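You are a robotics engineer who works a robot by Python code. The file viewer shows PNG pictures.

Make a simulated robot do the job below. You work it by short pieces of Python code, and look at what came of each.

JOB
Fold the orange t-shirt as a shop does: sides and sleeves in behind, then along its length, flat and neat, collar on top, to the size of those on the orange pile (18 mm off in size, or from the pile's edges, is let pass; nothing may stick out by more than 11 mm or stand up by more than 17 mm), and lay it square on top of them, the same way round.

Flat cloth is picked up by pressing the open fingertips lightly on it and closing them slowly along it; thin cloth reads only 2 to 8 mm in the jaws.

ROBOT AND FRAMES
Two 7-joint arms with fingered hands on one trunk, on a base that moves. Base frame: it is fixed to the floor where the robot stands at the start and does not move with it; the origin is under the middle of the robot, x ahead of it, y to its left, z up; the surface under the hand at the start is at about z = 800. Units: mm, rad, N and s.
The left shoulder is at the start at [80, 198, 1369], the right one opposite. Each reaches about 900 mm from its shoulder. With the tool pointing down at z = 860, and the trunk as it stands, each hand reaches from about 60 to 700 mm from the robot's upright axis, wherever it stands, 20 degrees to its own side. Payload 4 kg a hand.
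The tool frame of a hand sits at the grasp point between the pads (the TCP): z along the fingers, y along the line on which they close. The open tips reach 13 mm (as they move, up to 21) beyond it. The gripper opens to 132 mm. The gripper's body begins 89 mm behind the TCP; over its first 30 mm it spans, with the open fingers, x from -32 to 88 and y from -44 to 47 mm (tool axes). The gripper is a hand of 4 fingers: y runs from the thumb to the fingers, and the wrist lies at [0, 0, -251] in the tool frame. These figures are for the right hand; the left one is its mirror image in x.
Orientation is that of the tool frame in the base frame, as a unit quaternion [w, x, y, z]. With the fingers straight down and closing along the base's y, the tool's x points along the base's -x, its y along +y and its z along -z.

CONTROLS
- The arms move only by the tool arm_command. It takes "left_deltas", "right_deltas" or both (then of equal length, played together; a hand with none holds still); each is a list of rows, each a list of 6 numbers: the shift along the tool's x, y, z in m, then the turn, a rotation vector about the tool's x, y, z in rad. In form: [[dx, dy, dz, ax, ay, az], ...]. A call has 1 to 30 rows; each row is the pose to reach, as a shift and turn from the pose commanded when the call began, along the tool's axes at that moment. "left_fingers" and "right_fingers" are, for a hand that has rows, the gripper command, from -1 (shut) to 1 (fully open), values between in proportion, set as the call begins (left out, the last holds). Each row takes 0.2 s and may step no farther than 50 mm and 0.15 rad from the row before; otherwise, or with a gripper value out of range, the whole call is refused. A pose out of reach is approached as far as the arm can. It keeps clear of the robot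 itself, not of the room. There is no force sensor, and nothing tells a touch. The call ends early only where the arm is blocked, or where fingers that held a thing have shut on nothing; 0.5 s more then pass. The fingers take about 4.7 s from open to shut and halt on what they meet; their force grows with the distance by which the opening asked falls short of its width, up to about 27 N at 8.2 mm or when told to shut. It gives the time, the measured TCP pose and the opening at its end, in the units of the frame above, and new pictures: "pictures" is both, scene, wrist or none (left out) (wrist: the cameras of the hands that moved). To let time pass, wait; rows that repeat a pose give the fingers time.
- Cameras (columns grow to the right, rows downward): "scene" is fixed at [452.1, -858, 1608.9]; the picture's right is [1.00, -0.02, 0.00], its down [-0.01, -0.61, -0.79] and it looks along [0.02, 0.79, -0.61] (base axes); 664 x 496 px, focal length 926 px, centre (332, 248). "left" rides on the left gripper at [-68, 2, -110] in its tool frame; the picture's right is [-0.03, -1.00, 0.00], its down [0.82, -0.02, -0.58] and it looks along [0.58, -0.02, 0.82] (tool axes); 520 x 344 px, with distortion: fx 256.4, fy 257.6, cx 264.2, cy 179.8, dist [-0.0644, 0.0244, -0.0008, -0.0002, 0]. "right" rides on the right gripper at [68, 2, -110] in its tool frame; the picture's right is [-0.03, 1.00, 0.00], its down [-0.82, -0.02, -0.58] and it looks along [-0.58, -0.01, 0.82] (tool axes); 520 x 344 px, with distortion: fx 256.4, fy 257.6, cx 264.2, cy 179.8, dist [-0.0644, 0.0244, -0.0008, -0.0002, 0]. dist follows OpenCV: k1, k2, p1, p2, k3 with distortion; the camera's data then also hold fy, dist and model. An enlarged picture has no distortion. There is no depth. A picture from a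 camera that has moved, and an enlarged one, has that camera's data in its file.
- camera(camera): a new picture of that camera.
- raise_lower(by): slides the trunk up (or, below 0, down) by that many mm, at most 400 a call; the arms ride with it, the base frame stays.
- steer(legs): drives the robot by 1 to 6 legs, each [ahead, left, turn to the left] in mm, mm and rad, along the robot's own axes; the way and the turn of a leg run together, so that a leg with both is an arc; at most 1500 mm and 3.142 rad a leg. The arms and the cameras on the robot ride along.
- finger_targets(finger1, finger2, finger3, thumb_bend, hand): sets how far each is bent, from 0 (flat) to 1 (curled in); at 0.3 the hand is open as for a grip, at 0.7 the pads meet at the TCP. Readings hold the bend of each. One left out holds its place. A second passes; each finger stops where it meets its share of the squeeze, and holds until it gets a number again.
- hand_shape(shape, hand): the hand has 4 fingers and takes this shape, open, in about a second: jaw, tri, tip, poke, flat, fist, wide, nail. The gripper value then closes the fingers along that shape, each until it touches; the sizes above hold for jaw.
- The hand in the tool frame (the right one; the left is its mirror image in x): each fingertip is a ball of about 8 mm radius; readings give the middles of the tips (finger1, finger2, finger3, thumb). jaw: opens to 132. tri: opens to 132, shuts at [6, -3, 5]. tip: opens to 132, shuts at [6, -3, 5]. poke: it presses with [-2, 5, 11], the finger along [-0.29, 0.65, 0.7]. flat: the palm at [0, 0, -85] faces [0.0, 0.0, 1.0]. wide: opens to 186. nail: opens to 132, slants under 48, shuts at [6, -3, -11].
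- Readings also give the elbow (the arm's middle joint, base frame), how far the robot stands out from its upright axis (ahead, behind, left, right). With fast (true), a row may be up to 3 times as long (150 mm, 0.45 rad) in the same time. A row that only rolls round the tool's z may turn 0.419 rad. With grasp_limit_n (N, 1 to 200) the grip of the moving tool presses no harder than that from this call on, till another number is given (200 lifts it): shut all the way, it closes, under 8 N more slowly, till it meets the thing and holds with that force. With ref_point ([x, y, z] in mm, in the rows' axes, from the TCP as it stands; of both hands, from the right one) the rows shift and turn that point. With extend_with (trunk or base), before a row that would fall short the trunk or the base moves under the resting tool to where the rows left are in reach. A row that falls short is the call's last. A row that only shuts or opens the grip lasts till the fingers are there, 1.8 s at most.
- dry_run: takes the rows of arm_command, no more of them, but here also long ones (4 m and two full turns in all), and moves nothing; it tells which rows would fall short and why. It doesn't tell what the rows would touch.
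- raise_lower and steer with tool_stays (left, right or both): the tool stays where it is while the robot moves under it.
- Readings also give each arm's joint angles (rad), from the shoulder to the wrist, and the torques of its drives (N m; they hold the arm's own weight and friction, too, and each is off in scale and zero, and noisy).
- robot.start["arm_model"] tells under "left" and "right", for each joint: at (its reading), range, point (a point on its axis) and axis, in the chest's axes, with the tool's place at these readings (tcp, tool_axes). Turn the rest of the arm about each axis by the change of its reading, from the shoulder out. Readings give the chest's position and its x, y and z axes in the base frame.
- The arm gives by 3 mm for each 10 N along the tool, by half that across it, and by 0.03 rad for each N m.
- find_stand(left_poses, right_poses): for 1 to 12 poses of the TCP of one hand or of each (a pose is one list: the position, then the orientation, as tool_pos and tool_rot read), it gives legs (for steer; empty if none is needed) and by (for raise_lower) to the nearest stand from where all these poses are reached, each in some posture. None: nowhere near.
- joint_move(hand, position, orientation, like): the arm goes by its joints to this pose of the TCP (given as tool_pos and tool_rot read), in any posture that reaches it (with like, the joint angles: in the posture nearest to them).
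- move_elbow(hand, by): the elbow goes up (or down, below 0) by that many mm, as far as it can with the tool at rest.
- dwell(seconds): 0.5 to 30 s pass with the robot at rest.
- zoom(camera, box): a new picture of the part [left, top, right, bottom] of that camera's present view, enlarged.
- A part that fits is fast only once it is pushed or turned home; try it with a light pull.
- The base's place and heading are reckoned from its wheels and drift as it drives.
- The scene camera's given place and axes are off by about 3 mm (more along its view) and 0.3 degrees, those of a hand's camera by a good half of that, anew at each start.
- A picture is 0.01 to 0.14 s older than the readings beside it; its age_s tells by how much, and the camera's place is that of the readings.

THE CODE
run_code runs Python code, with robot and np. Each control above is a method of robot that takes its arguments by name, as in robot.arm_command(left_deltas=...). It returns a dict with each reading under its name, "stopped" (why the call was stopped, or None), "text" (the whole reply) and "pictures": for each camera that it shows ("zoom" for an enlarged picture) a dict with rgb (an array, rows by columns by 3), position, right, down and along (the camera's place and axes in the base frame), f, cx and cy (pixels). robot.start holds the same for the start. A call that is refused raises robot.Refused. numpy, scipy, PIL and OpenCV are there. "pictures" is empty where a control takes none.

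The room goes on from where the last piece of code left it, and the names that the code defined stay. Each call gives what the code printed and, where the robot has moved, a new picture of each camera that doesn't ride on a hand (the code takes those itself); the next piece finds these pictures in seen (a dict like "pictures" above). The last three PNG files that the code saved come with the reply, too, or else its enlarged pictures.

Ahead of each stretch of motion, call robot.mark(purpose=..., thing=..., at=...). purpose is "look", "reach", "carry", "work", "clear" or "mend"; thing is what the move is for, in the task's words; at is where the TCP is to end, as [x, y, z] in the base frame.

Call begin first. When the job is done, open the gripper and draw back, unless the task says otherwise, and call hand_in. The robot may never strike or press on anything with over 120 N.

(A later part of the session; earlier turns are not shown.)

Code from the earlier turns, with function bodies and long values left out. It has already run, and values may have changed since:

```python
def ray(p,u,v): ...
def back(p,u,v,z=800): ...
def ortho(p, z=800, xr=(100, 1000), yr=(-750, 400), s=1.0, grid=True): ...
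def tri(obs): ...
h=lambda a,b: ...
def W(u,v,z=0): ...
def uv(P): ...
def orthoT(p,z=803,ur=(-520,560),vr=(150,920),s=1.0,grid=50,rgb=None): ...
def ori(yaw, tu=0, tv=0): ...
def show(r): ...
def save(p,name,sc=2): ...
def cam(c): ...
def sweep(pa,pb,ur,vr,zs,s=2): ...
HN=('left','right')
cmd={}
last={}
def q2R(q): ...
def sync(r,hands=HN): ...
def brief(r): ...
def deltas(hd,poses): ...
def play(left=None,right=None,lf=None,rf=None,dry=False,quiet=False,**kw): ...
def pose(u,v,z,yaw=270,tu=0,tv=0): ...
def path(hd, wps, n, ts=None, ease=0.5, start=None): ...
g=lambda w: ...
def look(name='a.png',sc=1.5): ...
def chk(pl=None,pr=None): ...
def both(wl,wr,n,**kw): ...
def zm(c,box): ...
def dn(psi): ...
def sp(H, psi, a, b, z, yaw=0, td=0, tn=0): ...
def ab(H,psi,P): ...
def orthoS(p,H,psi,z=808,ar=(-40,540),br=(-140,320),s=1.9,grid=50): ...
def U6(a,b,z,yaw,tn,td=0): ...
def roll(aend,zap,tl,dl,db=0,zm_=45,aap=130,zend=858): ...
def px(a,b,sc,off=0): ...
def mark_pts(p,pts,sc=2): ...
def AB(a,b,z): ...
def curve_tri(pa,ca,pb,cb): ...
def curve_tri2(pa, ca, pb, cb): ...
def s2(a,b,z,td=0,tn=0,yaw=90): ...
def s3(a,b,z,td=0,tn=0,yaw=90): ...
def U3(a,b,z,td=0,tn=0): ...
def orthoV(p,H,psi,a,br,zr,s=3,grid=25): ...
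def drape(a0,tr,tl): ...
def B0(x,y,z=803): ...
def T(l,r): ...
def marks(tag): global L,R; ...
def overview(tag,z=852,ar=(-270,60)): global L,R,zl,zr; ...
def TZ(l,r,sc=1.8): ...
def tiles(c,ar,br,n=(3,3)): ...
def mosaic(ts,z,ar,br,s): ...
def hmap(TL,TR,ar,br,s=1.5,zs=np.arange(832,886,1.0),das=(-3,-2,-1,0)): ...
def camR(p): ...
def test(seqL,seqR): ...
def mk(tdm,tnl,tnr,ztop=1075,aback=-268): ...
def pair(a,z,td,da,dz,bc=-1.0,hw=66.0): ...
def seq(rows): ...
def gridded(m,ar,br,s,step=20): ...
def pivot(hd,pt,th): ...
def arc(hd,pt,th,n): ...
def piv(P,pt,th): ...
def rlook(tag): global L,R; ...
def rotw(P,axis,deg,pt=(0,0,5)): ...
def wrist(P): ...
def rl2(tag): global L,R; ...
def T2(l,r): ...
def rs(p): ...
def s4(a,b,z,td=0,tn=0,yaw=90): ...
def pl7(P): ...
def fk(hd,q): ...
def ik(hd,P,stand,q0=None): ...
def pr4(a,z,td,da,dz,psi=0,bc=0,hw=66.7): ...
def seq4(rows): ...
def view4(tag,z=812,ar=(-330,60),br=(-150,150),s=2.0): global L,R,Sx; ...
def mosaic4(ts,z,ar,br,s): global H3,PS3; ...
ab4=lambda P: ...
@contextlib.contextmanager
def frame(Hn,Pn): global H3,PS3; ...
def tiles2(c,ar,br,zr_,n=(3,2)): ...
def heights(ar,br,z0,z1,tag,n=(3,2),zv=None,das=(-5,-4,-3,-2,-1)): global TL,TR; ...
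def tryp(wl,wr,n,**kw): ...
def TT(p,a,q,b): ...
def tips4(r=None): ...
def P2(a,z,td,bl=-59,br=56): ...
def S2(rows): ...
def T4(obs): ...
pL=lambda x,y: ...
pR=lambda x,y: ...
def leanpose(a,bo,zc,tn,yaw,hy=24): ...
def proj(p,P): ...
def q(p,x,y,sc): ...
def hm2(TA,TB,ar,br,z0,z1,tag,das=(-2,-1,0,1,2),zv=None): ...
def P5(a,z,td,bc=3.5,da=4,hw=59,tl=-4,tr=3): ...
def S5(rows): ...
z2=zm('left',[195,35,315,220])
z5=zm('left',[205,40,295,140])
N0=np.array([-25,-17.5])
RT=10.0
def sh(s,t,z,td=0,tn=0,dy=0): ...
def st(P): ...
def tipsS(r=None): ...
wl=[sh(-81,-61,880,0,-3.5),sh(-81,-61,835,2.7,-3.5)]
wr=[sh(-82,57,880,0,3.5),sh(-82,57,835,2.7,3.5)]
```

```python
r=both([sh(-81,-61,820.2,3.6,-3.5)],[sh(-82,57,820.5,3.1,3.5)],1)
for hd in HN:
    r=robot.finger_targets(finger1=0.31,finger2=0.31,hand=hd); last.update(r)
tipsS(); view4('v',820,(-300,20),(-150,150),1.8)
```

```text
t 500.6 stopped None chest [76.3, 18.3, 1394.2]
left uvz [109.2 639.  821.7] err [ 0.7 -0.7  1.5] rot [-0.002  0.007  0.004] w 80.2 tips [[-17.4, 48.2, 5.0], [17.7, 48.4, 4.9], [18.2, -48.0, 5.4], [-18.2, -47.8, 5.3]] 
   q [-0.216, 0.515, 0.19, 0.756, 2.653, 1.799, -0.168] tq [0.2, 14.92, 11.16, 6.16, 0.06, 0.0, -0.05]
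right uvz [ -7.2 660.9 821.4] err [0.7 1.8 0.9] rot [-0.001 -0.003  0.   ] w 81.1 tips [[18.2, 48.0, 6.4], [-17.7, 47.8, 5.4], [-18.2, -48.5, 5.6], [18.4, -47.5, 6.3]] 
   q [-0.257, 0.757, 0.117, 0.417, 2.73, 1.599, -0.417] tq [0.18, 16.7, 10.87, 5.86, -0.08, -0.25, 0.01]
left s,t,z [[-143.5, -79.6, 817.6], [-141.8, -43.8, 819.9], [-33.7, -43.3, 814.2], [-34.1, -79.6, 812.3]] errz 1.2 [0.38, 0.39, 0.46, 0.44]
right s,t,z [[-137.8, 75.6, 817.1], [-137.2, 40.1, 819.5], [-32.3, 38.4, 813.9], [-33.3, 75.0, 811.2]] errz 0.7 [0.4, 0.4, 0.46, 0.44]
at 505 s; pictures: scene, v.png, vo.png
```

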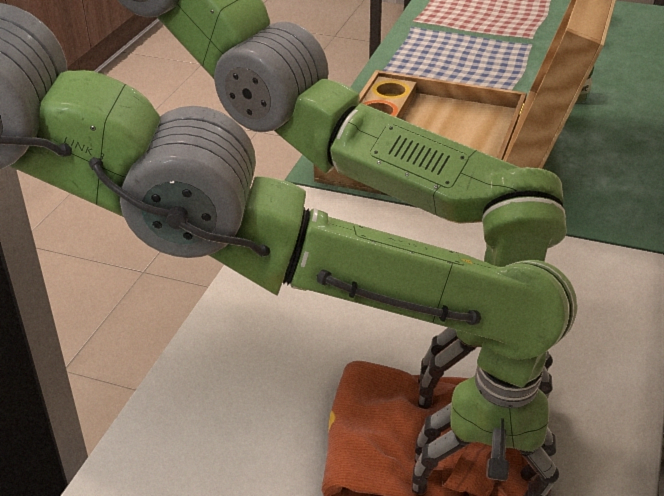

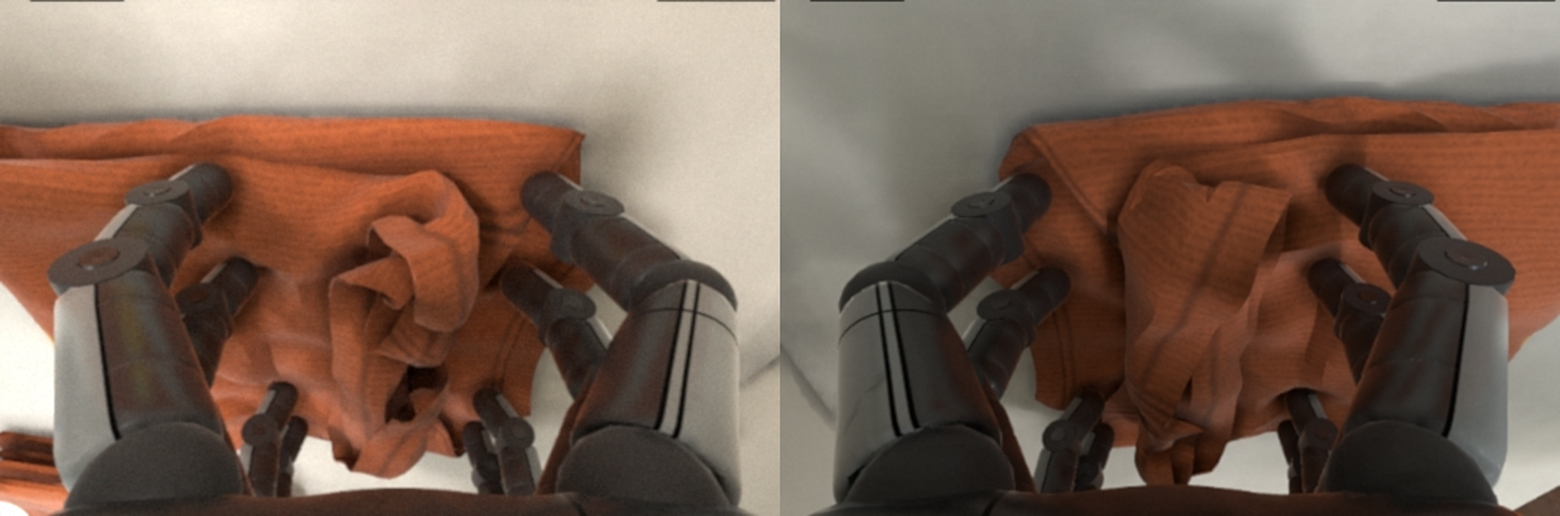

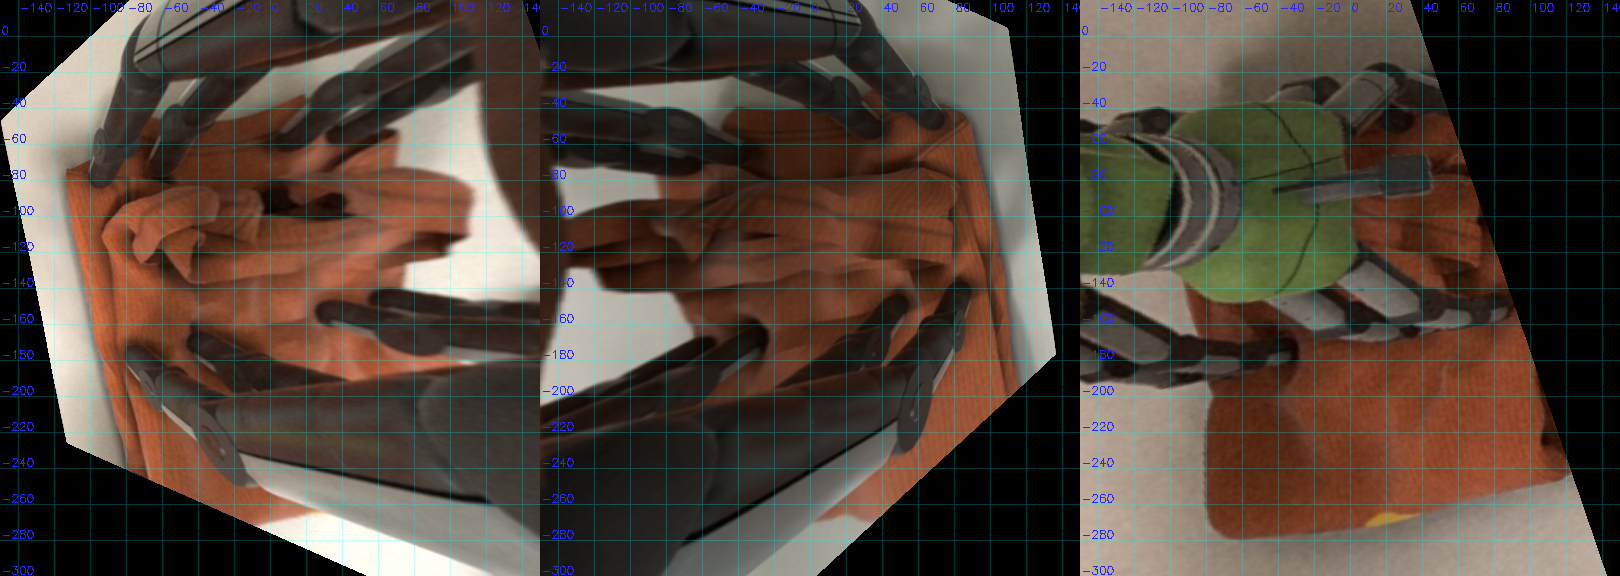

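```python
robot.mark(purpose='mend',thing='orange t-shirt: set the length of the fold',at=sh(-195,0,822)[0].round().tolist())
r=both([sh(-81,-61,885,0,-4)],[sh(-82,57,880,0,3.5)],4)
wl=[sh(-62,-35,895,-3,-9),sh(-43,8,872,-5,-12)]
wr=[sh(-160,45,895,0,3,dy=-45),sh(-195,2,872,0,0,dy=-90)]
r=both(wl,wr,17,ts=[1,2],lf=g(3),rf=g(92),ease=0.3)
tipsS(); view4('v',815,(-300,20),(-150,150),1.8)
```

```text
t 506.2 stopped None chest [76.2, 18.1, 1397.2]
left uvz [108.6 637.8 885.3] err [ 0.1 -1.8  0.3] rot [-0.     0.011  0.002] w 105.7 tips [[-17.5, 72.8, 6.2], [18.3, 72.0, 5.0], [18.2, -48.0, 5.4], [-18.2, -47.8, 5.3]] 
   q [-0.227, 0.325, 0.433, 0.923, 2.519, 2.025, -0.258] tq [0.62, 15.41, 12.72, 6.69, 0.01, 0.13, -0.07]
right uvz [ -7.6 659.7 880.2] err [0.2 0.6 0.2] rot [ 0.001 -0.    -0.001] w 105.7 tips [[18.0, 72.6, 6.4], [-18.0, 72.9, 4.9], [-18.2, -48.5, 5.6], [18.3, -47.7, 5.5]] 
   q [-0.257, 0.482, 0.41, 0.674, 2.595, 1.892, -0.532] tq [-0.07, 17.72, 13.48, 7.05, -0.06, -0.01, -0.03]
t 510.1 stopped None chest [75.8, 18.1, 1396.6]
left uvz [ 47.7 688.  872.4] err [ 0.5 -1.1  0.4] rot [0.001 0.012 0.   ] w 51.7 tips [[-17.8, 20.2, 5.5], [16.9, 16.8, 5.0], [18.4, -10.6, 5.4], [-17.6, -57.5, 5.2]] 
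   q [-0.274, 0.546, 0.202, 0.826, 2.77, 1.688, -0.068] tq [0.24, 17.41, 12.73, 6.75, 0.06, 0.02, -0.07]
right uvz [ 27.1 538.8 872.8] err [0.5 0.5 0.8] rot [-0.003 -0.003  0.002] w 90.3 tips [[18.0, 53.9, 5.7], [-17.9, 54.4, 5.7], [-17.2, -54.3, 5.0], [17.7, -53.9, 5.7]] 
   q [-0.44, 0.021, 0.585, 1.129, 2.391, 2.149, 1.082] tq [-0.47, 11.59, 11.88, 7.44, 0.0, -0.15, 0.04]
left s,t,z [[-63.4, -8.9, 861.8], [-60.4, 25.0, 869.3], [-33.1, 26.4, 871.7], [13.9, -9.4, 868.9]] errz 0.4 [0.63, 0.64, 0.69, 0.42]
right s,t,z [[-212.6, -52.2, 866.9], [-176.6, -52.8, 866.9], [-177.1, 55.9, 868.0], [-212.0, 55.6, 867.3]] errz 0.8 [0.42, 0.42, 0.42, 0.44]
at 511 s; pictures: scene, v.png, vo.png
```

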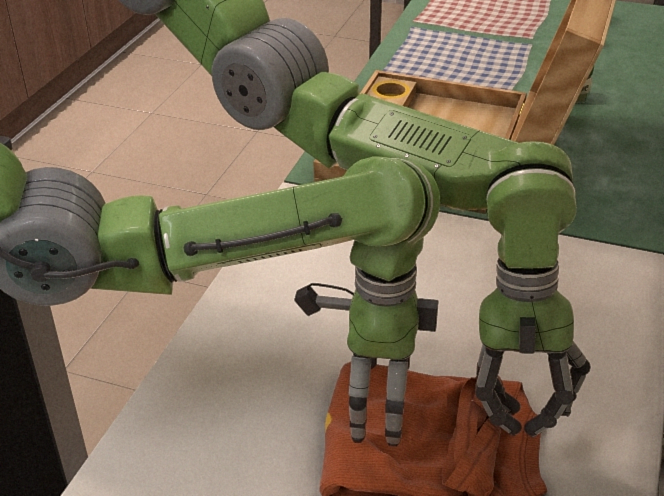

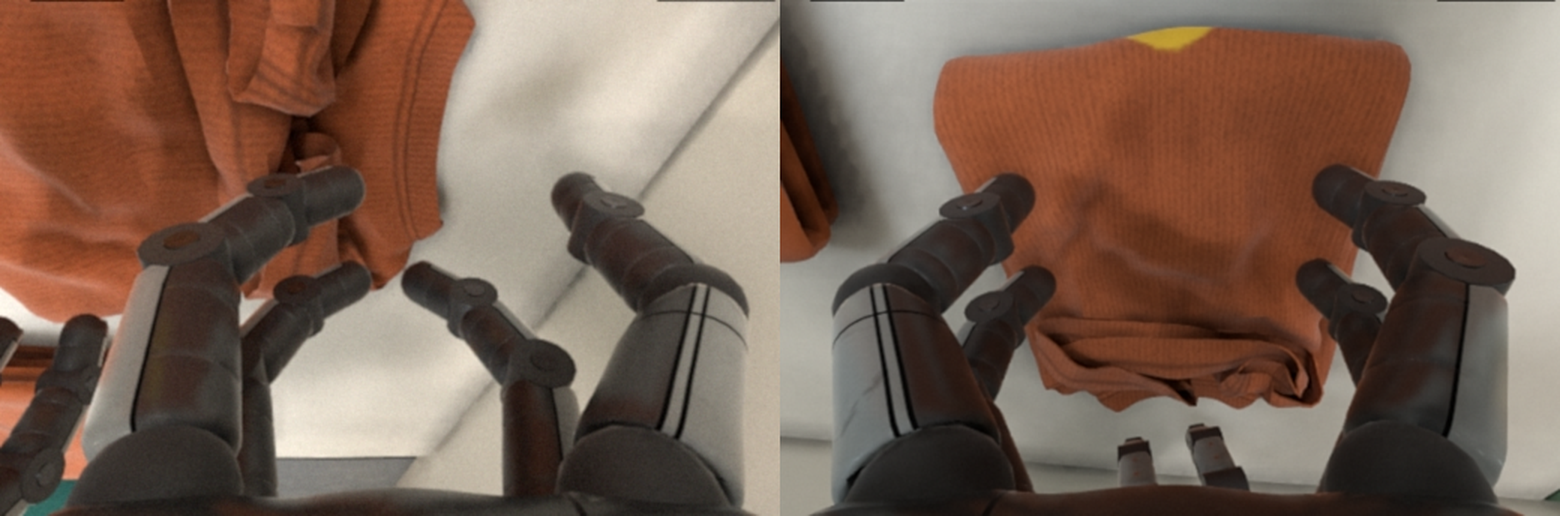

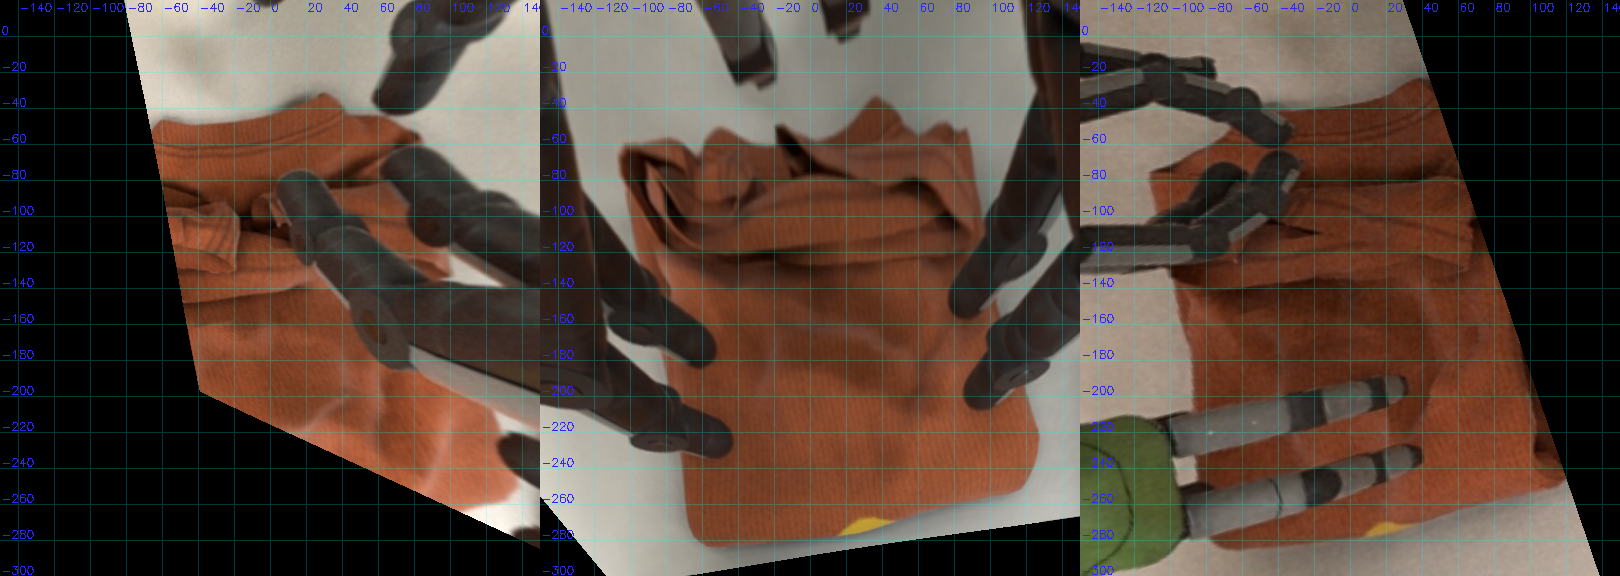

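```python
N0=np.array([-38.5,-15.0])
r=both([sh(-30,12,842,-3,-11)],[sh(-180,0,846,0,0,dy=-90)],7,lf=g(14))
tipsS(); L,R=look('a.png',1.6)
```

```text
t 514.7 stopped None chest [76.0, 18.0, 1396.6]
left uvz [ 43.5 688.9 843.1] err [ 0.6 -0.2  1.1] rot [-0.008  0.008  0.004] w 14.1 tips [[-18.0, 14.5, 5.0], [17.1, 14.8, 4.5], [17.4, -15.5, 5.4], [-18.2, -14.6, 5.5]] 
   q [-0.279, 0.661, 0.094, 0.686, 2.827, 1.553, -0.023] tq [0.44, 17.49, 12.11, 6.2, 0.14, 0.0, -0.03]
right uvz [ 29.  539.5 845.9] err [ 0.2  0.3 -0.1] rot [-0.003 -0.003  0.004] w 90.3 tips [[18.0, 53.9, 5.7], [-17.9, 54.4, 5.7], [-17.2, -54.3, 5.0], [17.7, -53.9, 5.7]] 
   q [-0.443, 0.056, 0.51, 1.098, 2.454, 2.039, 1.145] tq [-0.46, 11.62, 11.92, 7.31, 0.0, -0.12, 0.04]
left s,t,z [[-44.2, -5.2, 834.0], [-44.6, 29.2, 840.9], [-14.3, 29.4, 841.9], [-15.2, -5.6, 835.2]] errz 1.1 [0.66, 0.66, 0.66, 0.66]
right s,t,z [[-197.9, -54.0, 840.0], [-162.0, -54.7, 840.0], [-162.3, 54.0, 841.1], [-197.1, 53.8, 840.4]] errz -0.1 [0.42, 0.42, 0.42, 0.44]
at 515 s; pictures: scene, a.png
```

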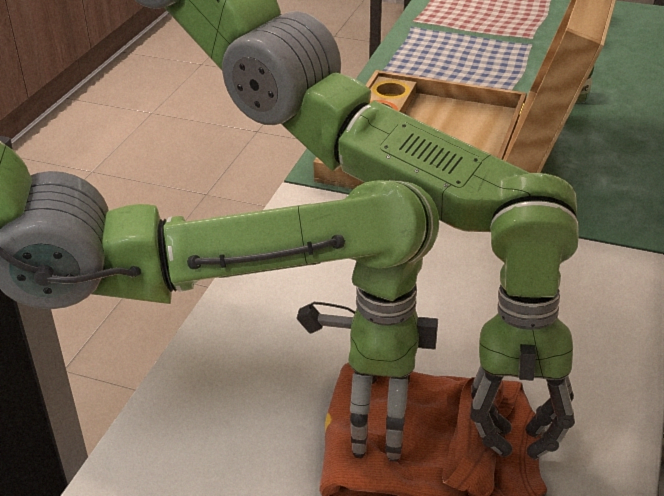

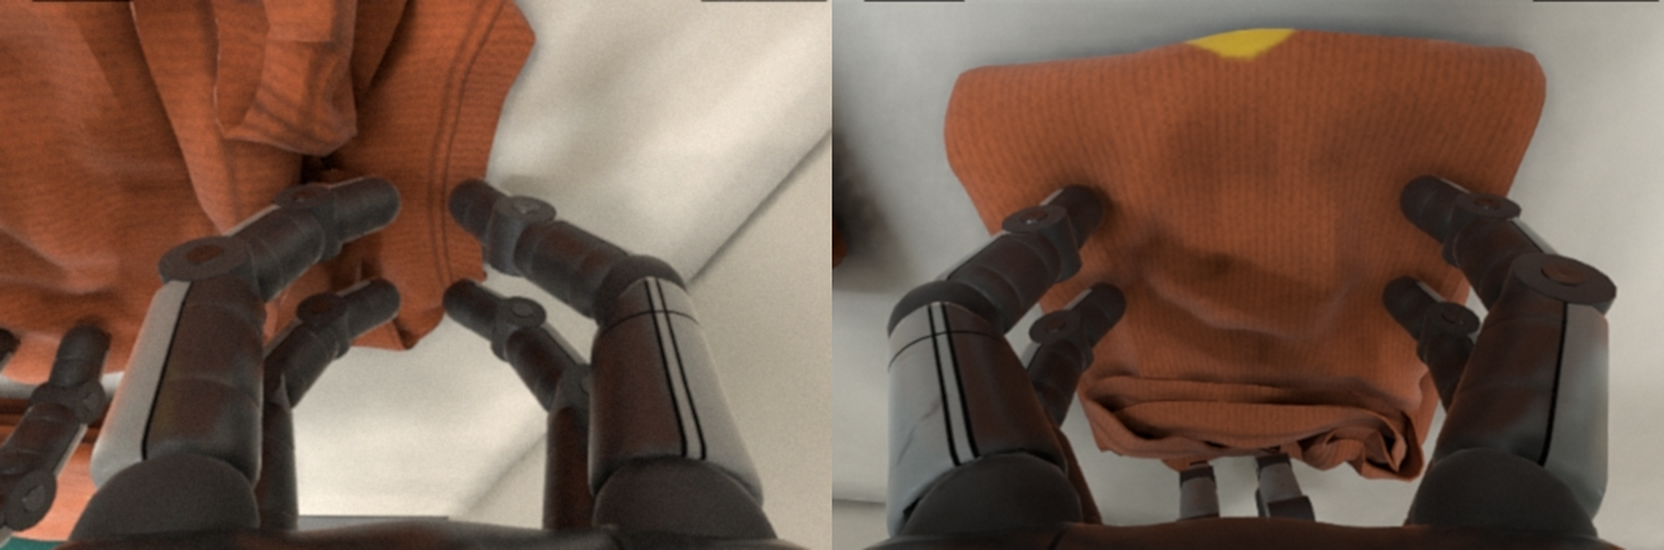

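```python
r=both([sh(-27,12,817.0,-3,-11)],[sh(-180,0,822.3,0,0,dy=-90)],4)
tipsS(); L,R=look('a.png',1.6)
```

```text
NOT MOVED left hand would fall short: row 4 (row 4: joint 5 at its end (1 is at the shoulder); short by 7.0 mm and 0.0 rad; another posture of the arm reaches the last pose; with extend_with the robot looks for a place from which the rows are in reach)

left s,t,z [[-44.2, -5.2, 834.0], [-44.6, 29.2, 840.9], [-14.3, 29.4, 841.9], [-15.2, -5.6, 835.2]] errz 1.1 [0.66, 0.66, 0.66, 0.66]
right s,t,z [[-197.9, -54.0, 840.0], [-162.0, -54.7, 840.0], [-162.3, 54.0, 841.1], [-197.1, 53.8, 840.4]] errz -0.1 [0.42, 0.42, 0.42, 0.44]
at 515 s; pictures: scene, a.png
```

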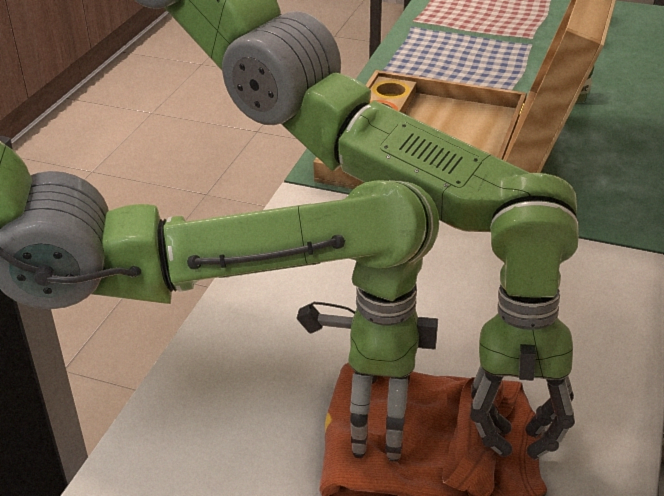

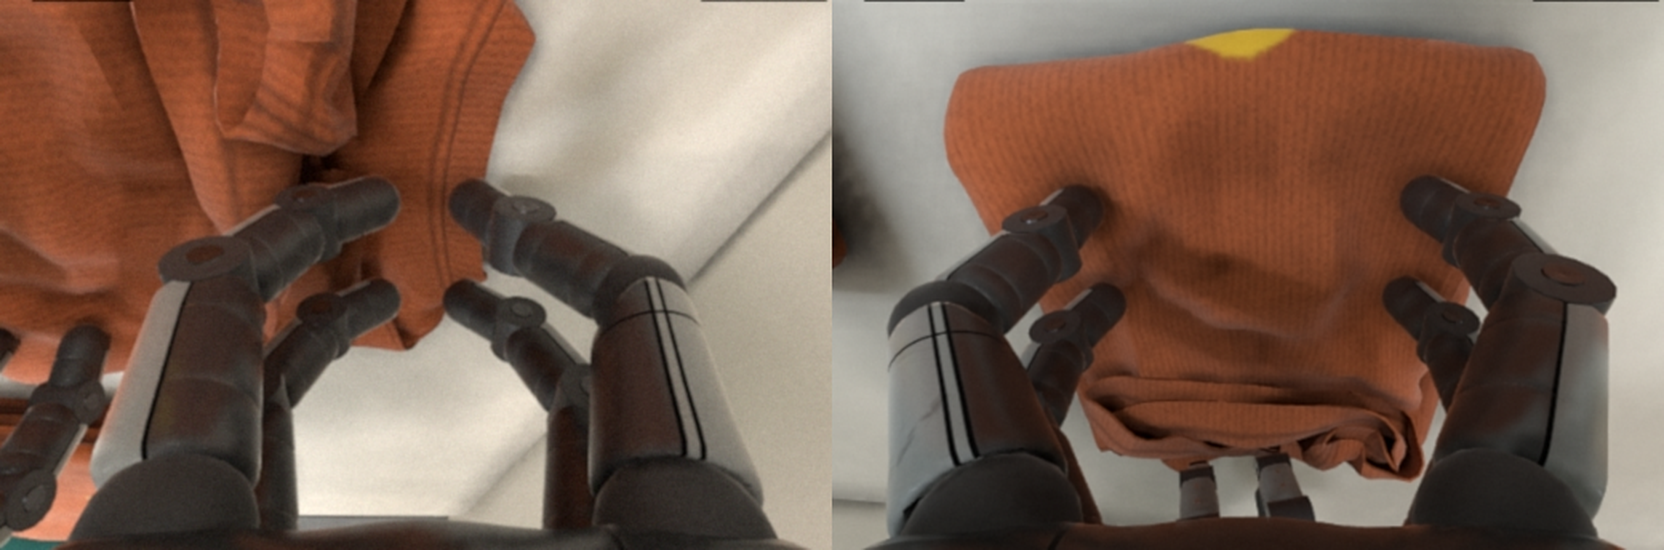

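```python
r=both([sh(-27,12,816.4,-3,-7.5)],[sh(-180,0,822.3,0,0,dy=-90)],4)
tipsS(); L,R=look('a.png',1.6)
```

```text
NOT MOVED left hand would fall short: row 3, 4 (row 3: the arm would meet the other arm; short by 10.0 mm and 0.017 rad; the last pose is in reach with the trunk moved by -100.0 mm; with extend_with the robot looks for a place from which the rows are in reach)

left s,t,z [[-44.2, -5.2, 834.0], [-44.6, 29.2, 840.9], [-14.3, 29.4, 841.9], [-15.2, -5.6, 835.2]] errz 1.1 [0.66, 0.66, 0.66, 0.66]
right s,t,z [[-197.9, -54.0, 840.0], [-162.0, -54.7, 840.0], [-162.3, 54.0, 841.1], [-197.1, 53.8, 840.4]] errz -0.1 [0.42, 0.42, 0.42, 0.44]
at 515 s; pictures: scene, a.png
```

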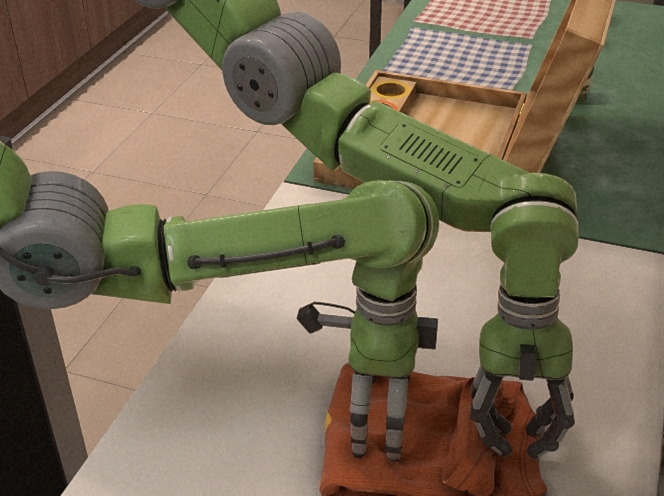

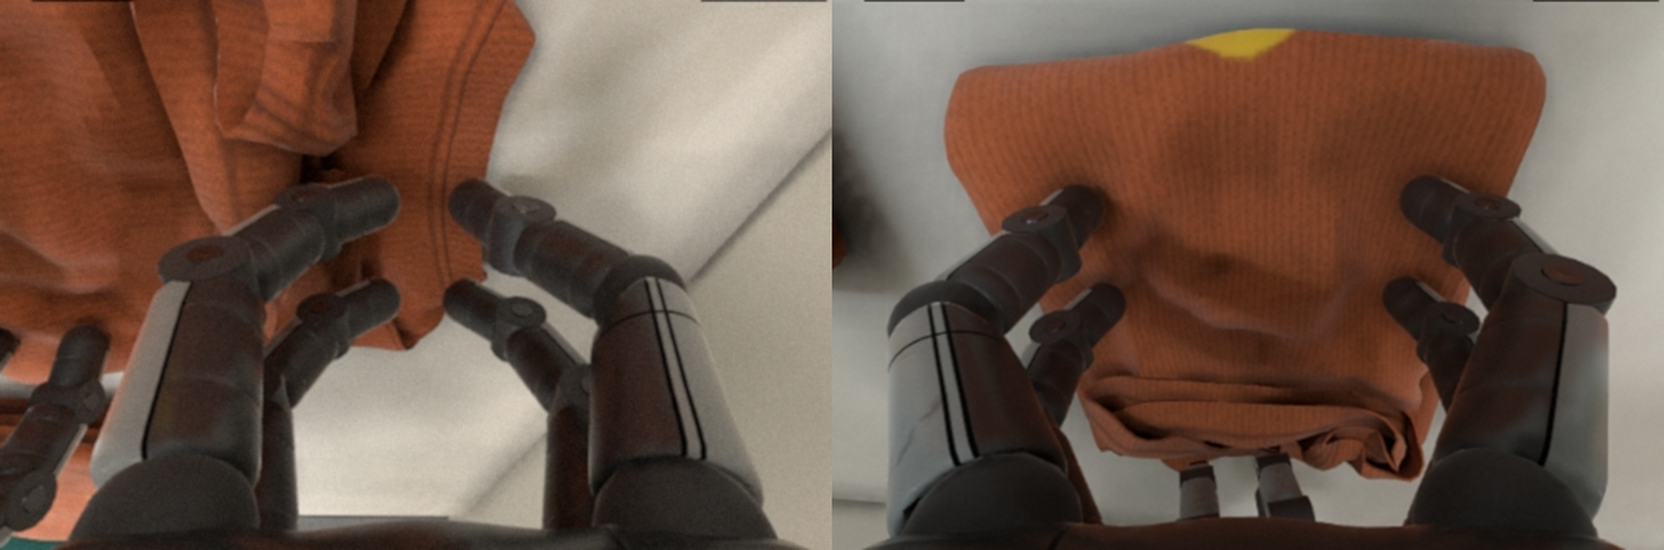

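```python
for t_,tn_ in ((2,-9.5),(0,-9),(-4,-9),(-4,-10),(4,-10),(-10,-8)):
    pl=path('left',[sh(-27,t_,816.6,-3,tn_)],4); pr=path('right',[sh(-180,0,822.3,0,0,dy=-90)],4)
    print(t_,tn_,chk(pl,pr))
```

```text
2 -9.5 (True, '')
0 -9 (True, '')
-4 -9 (True, '')
-4 -10 (True, '')
4 -10 (True, '')
-10 -8 (True, '')
at 515 s; pictures: scene
```

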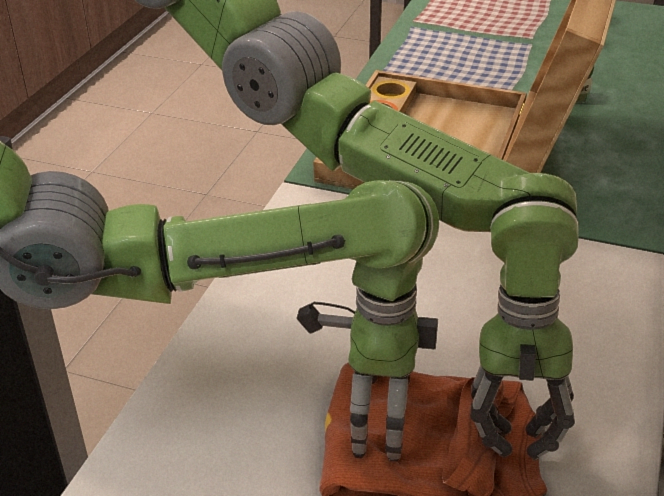

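```python
r=both([sh(-27,3,817.0,-3,-9.7)],[sh(-180,0,822.3,0,0,dy=-90)],4)
tipsS(); L,R=look('a.png',1.6)
```

```text
t 516.0 stopped None chest [74.9, 18.4, 1393.4]
left uvz [ 52.9 689.2 818.4] err [ 0.5 -1.3  1.4] rot [-0.003  0.003 -0.   ] w 14.1 tips [[-18.0, 14.5, 5.0], [17.1, 14.8, 4.5], [17.4, -15.5, 5.4], [-18.2, -14.6, 5.5]] 
   q [-0.269, 0.744, 0.016, 0.578, 2.862, 1.438, -0.002] tq [0.61, 17.52, 11.06, 5.75, -0.05, -0.01, -0.01]
right uvz [ 28.7 539.5 823.9] err [-0.1  0.3  1.6] rot [-0.004 -0.001  0.004] w 91.4 tips [[18.3, 54.5, 4.9], [-17.9, 54.4, 5.7], [-17.2, -54.3, 5.0], [17.7, -53.9, 5.7]] 
   q [-0.442, 0.082, 0.457, 1.07, 2.498, 1.96, 1.187] tq [0.12, 11.59, 10.25, 6.21, -0.02, -0.21, 0.02]
left s,t,z [[-42.3, -14.6, 809.7], [-42.8, 19.9, 816.0], [-12.5, 20.2, 816.8], [-13.2, -14.8, 810.8]] errz 1.4 [0.66, 0.66, 0.66, 0.66]
right s,t,z [[-198.2, -54.2, 818.8], [-162.0, -54.4, 818.2], [-162.3, 54.3, 819.1], [-197.2, 54.1, 818.2]] errz 1.6 [0.42, 0.42, 0.42, 0.43]
at 516 s; pictures: scene, a.png
```

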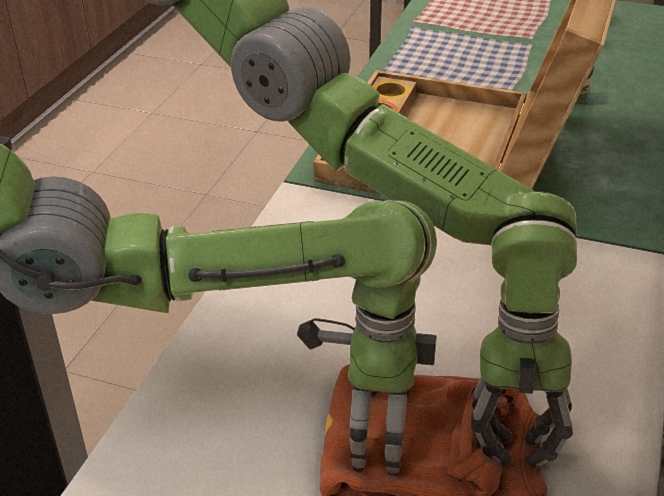

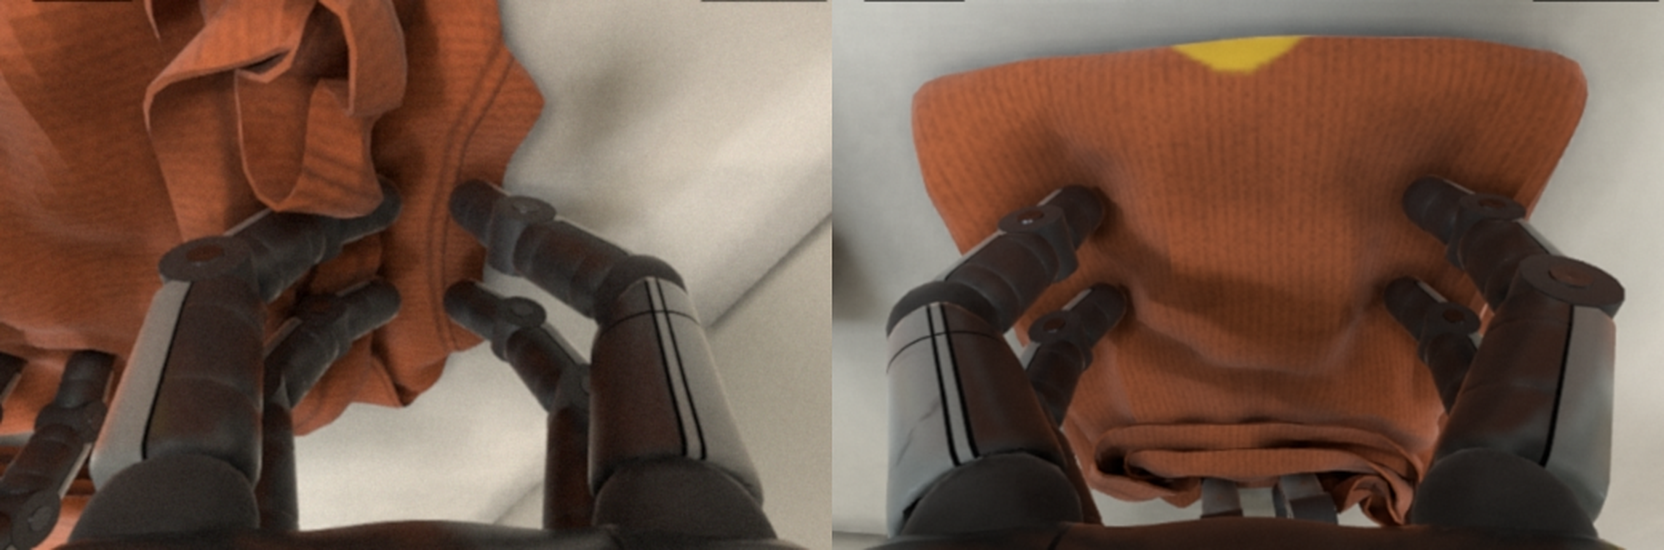

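```python
pl=sh(-27,3,815.8,-3,-9.7)
r=both([pl,pl],[sh(-180,0,823.5,0,0,dy=-90),sh(-206,0,823.5,0,0,dy=-90)],8,ts=[1.5,8],ease=0)
tipsS(); view4('v',815,(-320,0),(-150,150),1.8)
```

```text
t 518.2 stopped None chest [74.9, 18.4, 1393.3]
left uvz [ 53.  690.  818.8] err [ 0.6 -0.4  3. ] rot [-0.001  0.004  0.001] w 13.9 tips [[-18.0, 14.5, 5.0], [17.1, 14.8, 4.5], [17.4, -15.5, 5.4], [-18.2, -14.6, 5.5]] 
   q [-0.269, 0.752, 0.01, 0.571, 2.862, 1.436, 0.0] tq [0.79, 16.15, 10.41, 5.04, -0.14, -0.14, -0.05]
right uvz [ 24.5 514.2 825. ] err [0.2 0.6 1.5] rot [-0.005 -0.003  0.004] w 91.6 tips [[17.4, 52.8, 4.9], [-18.0, 53.9, 4.9], [-17.2, -54.3, 5.0], [17.6, -53.6, 5.8]] 
   q [-0.459, -0.021, 0.499, 1.159, 2.475, 2.0, 1.182] tq [0.01, 9.88, 9.94, 6.0, -0.01, 0.22, -0.04]
left s,t,z [[-41.5, -14.5, 810.1], [-41.9, 20.0, 816.4], [-11.6, 20.3, 817.2], [-12.4, -14.8, 811.2]] errz 3.0 [0.66, 0.66, 0.66, 0.66]
right s,t,z [[-222.9, -52.8, 819.8], [-187.6, -54.1, 820.0], [-187.8, 54.1, 820.3], [-222.7, 53.5, 819.3]] errz 1.5 [0.42, 0.42, 0.42, 0.42]
at 519 s; pictures: scene, v.png, vo.png
```

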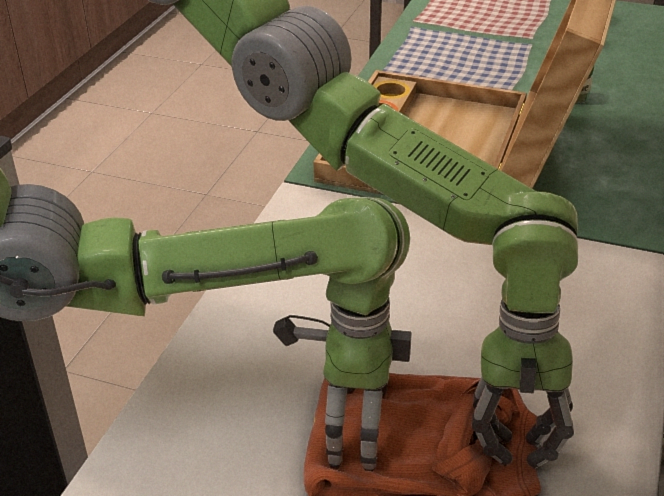

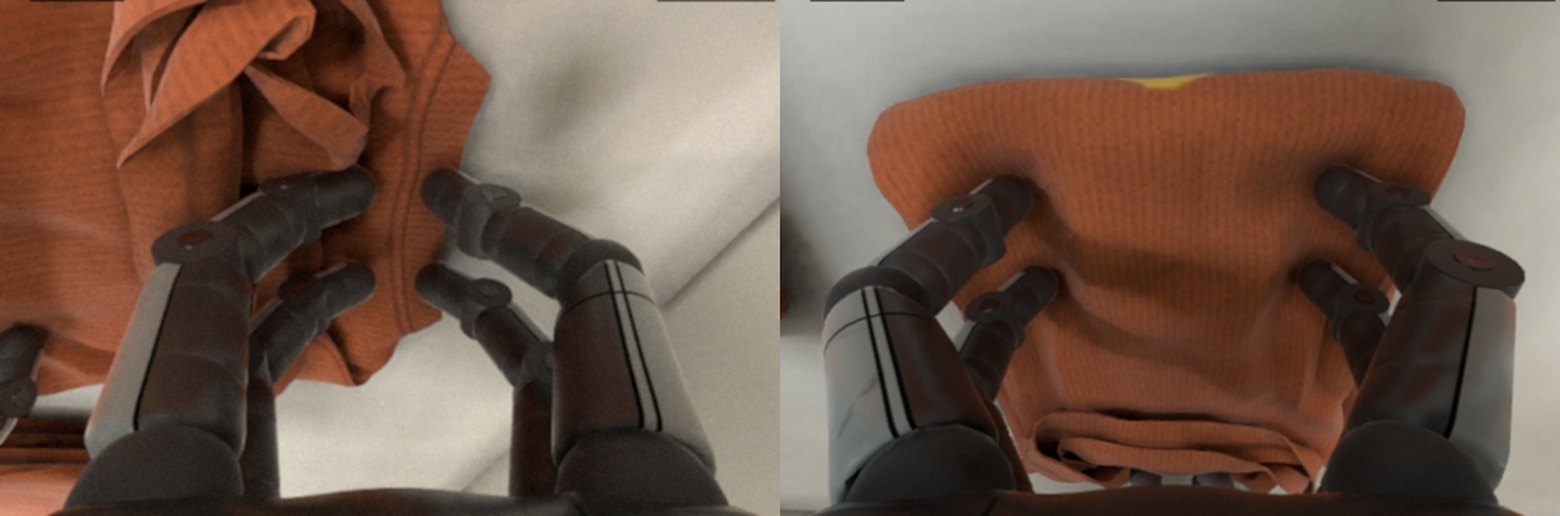

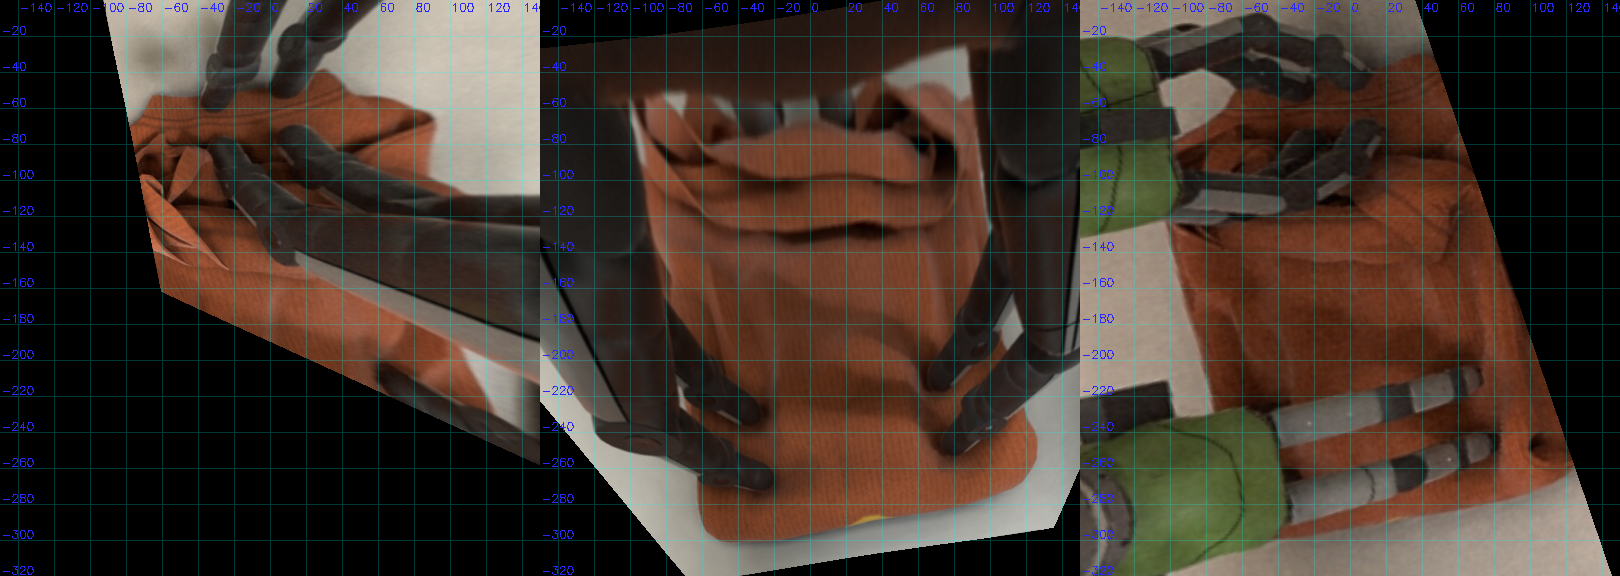

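```python
robot.mark(purpose='mend',thing='orange t-shirt: curled hem',at=sh(-110,58,900)[0].round().tolist())
r=both([pl,sh(-26,3,835,-3,-9.7),sh(-25,-5,885,-3,-10)],[sh(-201,0,826,0,0,dy=-90),sh(-199,2,850,0,0,dy=-90),sh(-190,15,890,0,2,dy=-80)],7,ts=[2,4,7],ease=0.2)
r=both([sh(-105,-62,915,-2,-4)],[sh(-112,62,915,-2,3.5)],14,lf=g(70),rf=g(70),ease=0.3)
tipsS(); view4('v',820,(-320,0),(-150,150),1.8)
z3=zm('scene',[290,330,590,496]); save(z3,'z3.png',1.8)
```

```text
t 520.6 stopped None chest [75.7, 18.3, 1393.0]
left uvz [ 61.1 689.3 885.8] err [ 0.5 -1.8  0.8] rot [-0.004  0.007  0.   ] w 14.1 tips [[-18.0, 14.5, 5.0], [17.1, 14.8, 4.5], [17.4, -15.5, 5.4], [-18.2, -14.6, 5.5]] 
   q [-0.255, 0.599, 0.14, 0.887, 2.7, 1.813, -0.133] tq [0.62, 17.7, 12.36, 6.48, 0.2, -0.09, -0.02]
right uvz [ 12.5 532.1 890.8] err [0.2 0.1 0.8] rot [-0. -0. -0.] w 91.7 tips [[18.2, 53.9, 5.3], [-18.0, 53.9, 4.9], [-17.2, -54.3, 5.0], [17.6, -53.6, 5.8]] 
   q [-0.393, -0.059, 0.677, 1.182, 2.372, 2.243, 0.812] tq [0.06, 10.95, 12.2, 7.36, 0.06, -0.12, 0.0]
t 523.8 stopped None chest [75.7, 18.2, 1393.3]
left uvz [102.7 600.7 915.7] err [-0.1 -1.6  0.7] rot [-0.002  0.007  0.003] w 69.9 tips [[-18.7, 41.9, 4.8], [17.8, 43.3, 4.5], [17.7, -42.4, 5.5], [-17.4, -42.9, 5.5]] 
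   q [-0.264, 0.202, 0.391, 1.285, 2.353, 2.283, -0.37] tq [1.05, 12.72, 12.02, 6.39, -0.09, 0.1, -0.07]
right uvz [-20.4 617.4 915.3] err [0.1 0.4 0.3] rot [-0.001  0.     0.004] w 69.4 tips [[18.9, 42.3, 4.8], [-17.7, 43.0, 5.2], [-17.5, -42.1, 5.2], [18.1, -42.9, 4.6]] 
   q [-0.255, 0.133, 0.764, 0.846, 2.482, 2.101, -0.641] tq [-0.13, 13.92, 13.3, 7.59, 0.07, -0.13, 0.03]
left s,t,z [[-148.4, -80.4, 908.1], [-149.7, -44.0, 910.7], [-64.1, -44.4, 912.9], [-63.6, -79.4, 910.7]] errz 0.7 [0.49, 0.49, 0.49, 0.49]
right s,t,z [[-153.5, 80.7, 907.8], [-154.4, 44.1, 909.7], [-69.4, 44.0, 912.7], [-68.4, 79.5, 911.1]] errz 0.3 [0.49, 0.49, 0.49, 0.49]
at 524 s; pictures: scene, v.png, vo.png, z3.png
```

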